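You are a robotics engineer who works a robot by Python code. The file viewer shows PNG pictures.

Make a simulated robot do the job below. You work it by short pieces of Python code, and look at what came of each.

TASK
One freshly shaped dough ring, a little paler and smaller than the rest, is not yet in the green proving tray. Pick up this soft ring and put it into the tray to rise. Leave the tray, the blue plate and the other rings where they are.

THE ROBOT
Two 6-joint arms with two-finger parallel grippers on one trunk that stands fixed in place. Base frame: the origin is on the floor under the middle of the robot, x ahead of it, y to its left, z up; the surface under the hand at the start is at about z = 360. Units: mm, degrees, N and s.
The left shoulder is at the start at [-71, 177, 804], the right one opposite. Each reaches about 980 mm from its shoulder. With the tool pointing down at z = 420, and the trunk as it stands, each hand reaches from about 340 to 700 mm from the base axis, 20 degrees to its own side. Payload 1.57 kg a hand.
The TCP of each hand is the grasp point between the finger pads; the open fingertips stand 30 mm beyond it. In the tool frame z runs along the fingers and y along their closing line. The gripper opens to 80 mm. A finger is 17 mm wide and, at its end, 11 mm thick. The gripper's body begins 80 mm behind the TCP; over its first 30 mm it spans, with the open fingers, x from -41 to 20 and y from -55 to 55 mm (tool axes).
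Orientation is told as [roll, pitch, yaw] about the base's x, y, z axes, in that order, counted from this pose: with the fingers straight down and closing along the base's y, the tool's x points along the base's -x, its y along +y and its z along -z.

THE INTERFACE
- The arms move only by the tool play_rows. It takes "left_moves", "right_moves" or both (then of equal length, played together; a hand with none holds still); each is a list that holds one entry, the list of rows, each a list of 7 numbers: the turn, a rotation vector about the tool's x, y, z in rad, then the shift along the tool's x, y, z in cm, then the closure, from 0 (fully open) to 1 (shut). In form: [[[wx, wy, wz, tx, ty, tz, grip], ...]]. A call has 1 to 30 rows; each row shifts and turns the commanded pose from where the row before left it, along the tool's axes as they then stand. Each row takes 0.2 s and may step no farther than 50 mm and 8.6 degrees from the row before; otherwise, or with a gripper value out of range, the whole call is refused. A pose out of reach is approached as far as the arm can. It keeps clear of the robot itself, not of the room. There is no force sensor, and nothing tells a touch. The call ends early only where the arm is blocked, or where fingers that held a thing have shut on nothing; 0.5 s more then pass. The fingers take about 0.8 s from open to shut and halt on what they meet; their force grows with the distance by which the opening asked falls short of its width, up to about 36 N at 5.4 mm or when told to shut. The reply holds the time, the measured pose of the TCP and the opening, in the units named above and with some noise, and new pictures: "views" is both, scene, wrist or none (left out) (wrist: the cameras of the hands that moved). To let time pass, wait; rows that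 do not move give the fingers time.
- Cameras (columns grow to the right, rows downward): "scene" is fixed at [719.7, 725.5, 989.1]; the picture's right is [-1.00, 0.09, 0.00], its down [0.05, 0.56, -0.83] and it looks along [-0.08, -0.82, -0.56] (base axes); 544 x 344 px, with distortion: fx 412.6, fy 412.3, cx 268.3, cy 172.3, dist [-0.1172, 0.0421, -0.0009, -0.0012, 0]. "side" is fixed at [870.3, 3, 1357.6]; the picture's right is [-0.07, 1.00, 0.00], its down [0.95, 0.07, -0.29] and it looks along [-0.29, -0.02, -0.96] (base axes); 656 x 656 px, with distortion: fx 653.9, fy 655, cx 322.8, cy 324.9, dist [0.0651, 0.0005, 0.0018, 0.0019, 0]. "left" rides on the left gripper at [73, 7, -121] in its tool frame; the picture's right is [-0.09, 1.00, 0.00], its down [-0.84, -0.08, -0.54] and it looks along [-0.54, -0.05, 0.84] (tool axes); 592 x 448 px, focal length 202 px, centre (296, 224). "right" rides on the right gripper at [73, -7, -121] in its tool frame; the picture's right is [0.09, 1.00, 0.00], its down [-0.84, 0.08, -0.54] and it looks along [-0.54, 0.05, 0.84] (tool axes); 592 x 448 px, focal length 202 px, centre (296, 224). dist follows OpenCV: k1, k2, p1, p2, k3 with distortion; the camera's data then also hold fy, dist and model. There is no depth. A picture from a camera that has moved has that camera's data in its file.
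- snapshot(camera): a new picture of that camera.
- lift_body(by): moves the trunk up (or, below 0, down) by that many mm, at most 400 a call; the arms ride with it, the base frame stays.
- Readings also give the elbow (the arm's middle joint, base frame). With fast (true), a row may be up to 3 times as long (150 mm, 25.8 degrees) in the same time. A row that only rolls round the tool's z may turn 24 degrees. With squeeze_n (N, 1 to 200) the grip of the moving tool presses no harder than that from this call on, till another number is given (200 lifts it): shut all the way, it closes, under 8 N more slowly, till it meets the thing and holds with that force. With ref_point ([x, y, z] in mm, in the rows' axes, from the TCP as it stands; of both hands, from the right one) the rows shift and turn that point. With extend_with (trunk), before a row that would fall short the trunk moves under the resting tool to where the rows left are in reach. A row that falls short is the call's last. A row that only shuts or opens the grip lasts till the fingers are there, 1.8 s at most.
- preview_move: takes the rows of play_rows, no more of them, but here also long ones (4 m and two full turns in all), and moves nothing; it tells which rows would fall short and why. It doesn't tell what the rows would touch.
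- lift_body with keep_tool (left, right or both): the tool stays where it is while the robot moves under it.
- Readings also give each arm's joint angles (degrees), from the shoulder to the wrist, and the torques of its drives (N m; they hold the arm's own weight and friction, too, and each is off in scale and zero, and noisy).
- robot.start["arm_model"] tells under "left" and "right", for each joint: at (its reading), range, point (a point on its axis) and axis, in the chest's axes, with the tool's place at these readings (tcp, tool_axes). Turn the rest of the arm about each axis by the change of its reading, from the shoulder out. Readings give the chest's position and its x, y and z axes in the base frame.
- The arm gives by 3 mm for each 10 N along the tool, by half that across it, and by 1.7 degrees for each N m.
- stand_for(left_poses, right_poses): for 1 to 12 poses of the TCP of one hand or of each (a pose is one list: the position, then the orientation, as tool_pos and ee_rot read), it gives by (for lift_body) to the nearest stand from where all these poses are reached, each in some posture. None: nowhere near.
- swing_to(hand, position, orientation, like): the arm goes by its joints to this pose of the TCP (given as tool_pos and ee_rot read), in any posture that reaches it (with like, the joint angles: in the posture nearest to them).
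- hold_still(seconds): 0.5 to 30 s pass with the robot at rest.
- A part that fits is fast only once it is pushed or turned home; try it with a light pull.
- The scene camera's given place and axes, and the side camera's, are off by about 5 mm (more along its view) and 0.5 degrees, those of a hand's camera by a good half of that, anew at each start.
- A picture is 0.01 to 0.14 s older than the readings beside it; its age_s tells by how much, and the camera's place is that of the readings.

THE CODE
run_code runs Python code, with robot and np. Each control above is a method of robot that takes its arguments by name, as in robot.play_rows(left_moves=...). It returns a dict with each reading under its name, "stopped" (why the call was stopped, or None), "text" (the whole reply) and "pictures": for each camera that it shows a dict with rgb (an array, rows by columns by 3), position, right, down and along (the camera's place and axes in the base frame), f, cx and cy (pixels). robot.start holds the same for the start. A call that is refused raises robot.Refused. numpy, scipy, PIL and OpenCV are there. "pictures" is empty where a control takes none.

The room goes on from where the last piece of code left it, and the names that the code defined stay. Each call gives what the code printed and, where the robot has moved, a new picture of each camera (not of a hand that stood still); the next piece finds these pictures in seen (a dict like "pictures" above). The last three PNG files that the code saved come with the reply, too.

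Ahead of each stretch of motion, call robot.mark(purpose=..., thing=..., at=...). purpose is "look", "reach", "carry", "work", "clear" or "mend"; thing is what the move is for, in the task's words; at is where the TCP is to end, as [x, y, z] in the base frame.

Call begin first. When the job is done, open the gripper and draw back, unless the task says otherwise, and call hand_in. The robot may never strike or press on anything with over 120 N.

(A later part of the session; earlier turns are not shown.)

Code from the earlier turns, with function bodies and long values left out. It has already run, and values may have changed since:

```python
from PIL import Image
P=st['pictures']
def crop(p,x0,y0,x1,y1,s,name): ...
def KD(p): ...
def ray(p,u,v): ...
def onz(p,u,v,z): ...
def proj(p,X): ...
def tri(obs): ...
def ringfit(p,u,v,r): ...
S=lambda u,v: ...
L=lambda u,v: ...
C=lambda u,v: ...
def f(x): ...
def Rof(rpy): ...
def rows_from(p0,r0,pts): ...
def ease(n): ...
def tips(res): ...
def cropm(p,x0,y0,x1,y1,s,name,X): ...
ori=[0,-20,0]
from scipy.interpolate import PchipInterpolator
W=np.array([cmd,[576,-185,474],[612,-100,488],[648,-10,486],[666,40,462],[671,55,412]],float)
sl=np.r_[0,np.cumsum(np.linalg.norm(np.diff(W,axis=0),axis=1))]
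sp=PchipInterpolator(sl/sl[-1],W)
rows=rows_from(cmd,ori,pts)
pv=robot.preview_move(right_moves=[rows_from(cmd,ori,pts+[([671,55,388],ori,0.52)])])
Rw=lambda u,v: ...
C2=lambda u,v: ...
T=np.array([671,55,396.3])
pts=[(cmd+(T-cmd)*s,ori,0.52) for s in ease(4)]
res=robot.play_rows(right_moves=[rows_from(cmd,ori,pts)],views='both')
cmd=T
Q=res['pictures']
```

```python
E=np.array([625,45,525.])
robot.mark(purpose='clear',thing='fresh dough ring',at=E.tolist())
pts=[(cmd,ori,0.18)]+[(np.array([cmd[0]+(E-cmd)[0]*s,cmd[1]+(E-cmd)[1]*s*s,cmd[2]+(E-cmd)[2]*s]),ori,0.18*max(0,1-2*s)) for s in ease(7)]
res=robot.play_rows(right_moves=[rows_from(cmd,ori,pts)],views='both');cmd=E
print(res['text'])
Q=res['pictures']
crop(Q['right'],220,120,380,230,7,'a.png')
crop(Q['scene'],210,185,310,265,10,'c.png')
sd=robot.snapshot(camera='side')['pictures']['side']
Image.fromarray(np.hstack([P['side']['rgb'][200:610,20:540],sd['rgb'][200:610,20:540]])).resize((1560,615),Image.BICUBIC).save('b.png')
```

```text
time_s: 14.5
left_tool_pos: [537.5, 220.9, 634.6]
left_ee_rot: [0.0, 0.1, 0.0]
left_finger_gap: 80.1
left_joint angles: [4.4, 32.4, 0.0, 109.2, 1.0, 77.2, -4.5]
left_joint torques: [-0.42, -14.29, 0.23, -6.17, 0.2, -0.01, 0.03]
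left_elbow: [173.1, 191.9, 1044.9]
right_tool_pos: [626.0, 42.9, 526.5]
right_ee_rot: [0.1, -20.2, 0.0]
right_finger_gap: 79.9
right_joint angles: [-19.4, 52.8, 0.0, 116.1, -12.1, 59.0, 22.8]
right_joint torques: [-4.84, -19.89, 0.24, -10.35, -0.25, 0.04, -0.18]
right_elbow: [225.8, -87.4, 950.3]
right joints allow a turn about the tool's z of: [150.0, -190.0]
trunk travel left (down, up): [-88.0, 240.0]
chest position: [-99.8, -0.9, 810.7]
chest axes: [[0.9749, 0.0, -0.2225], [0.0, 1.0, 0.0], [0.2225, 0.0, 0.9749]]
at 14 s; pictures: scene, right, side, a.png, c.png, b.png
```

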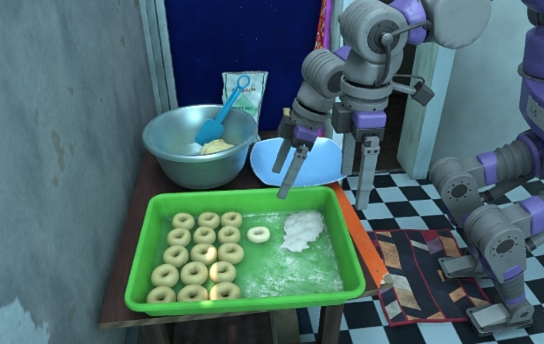

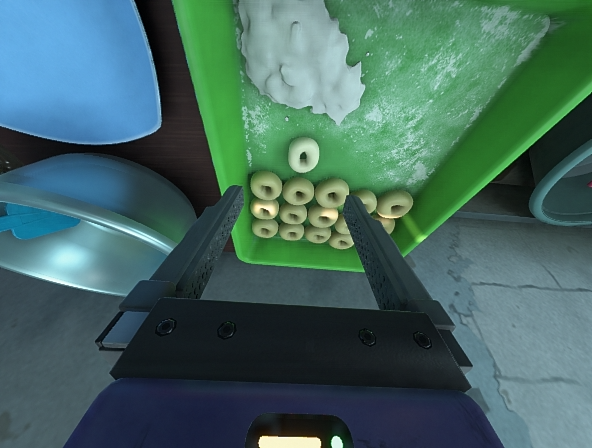

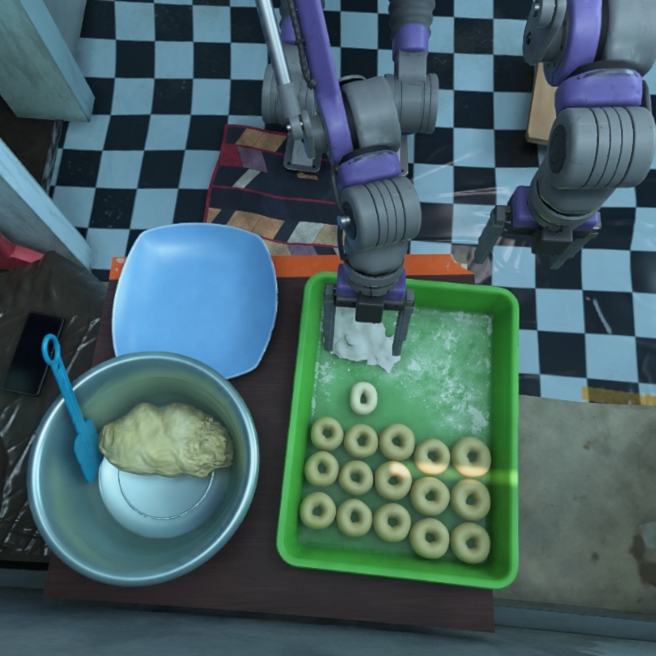

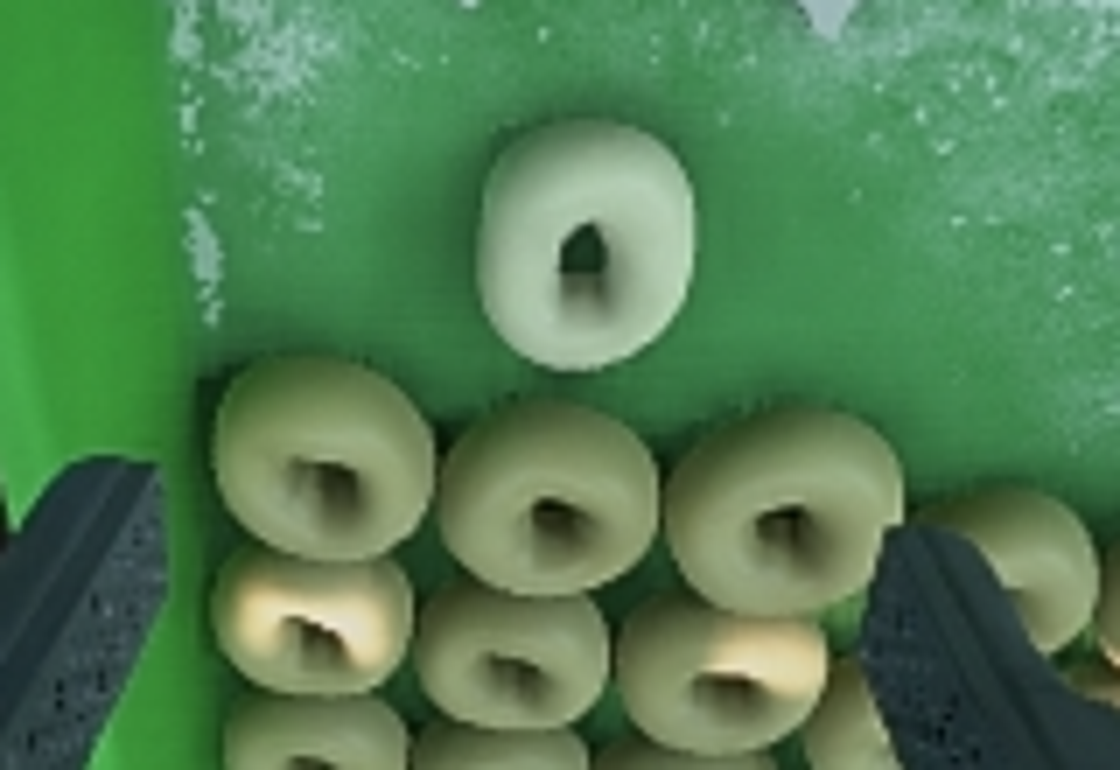

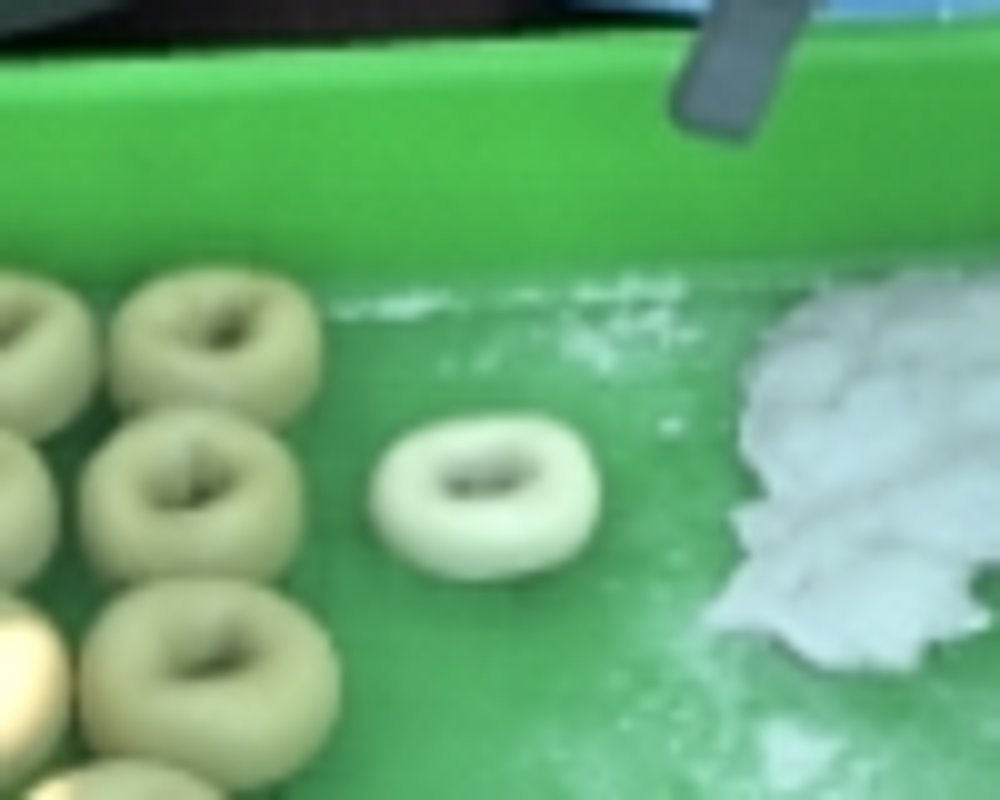

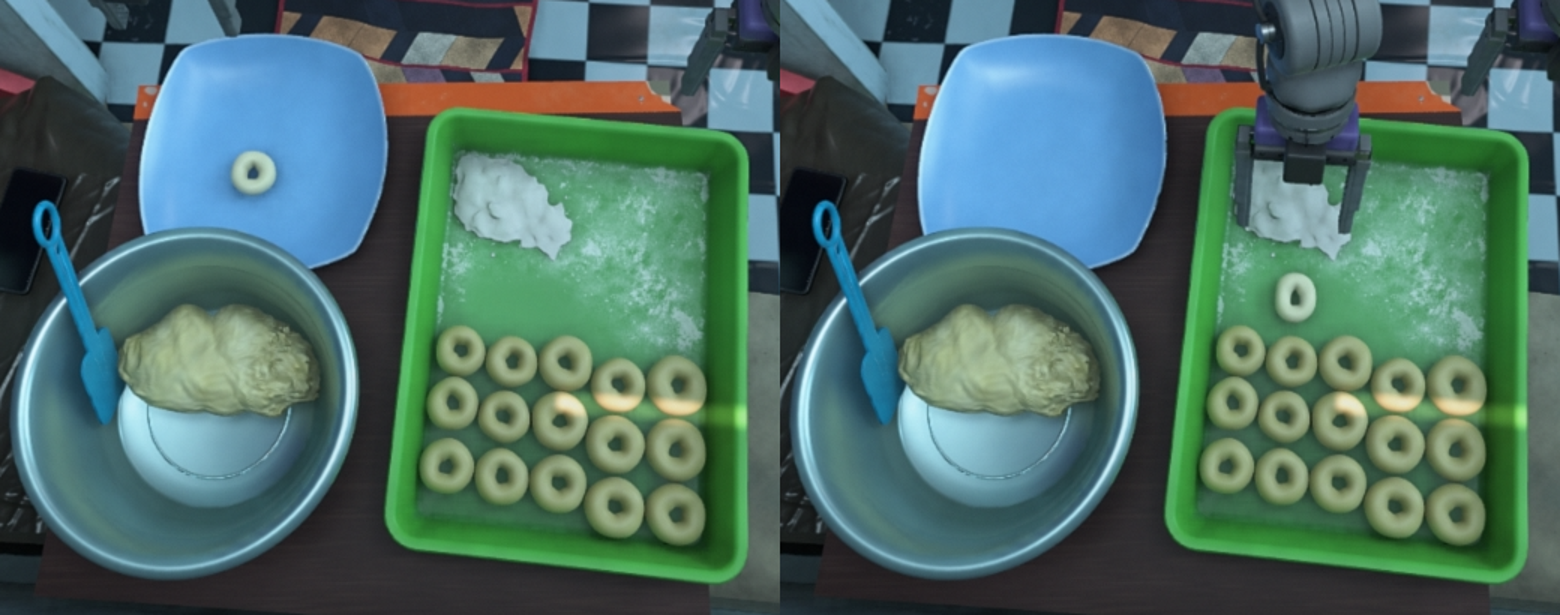

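Request:
hand_in()

```text
Handed in.
```

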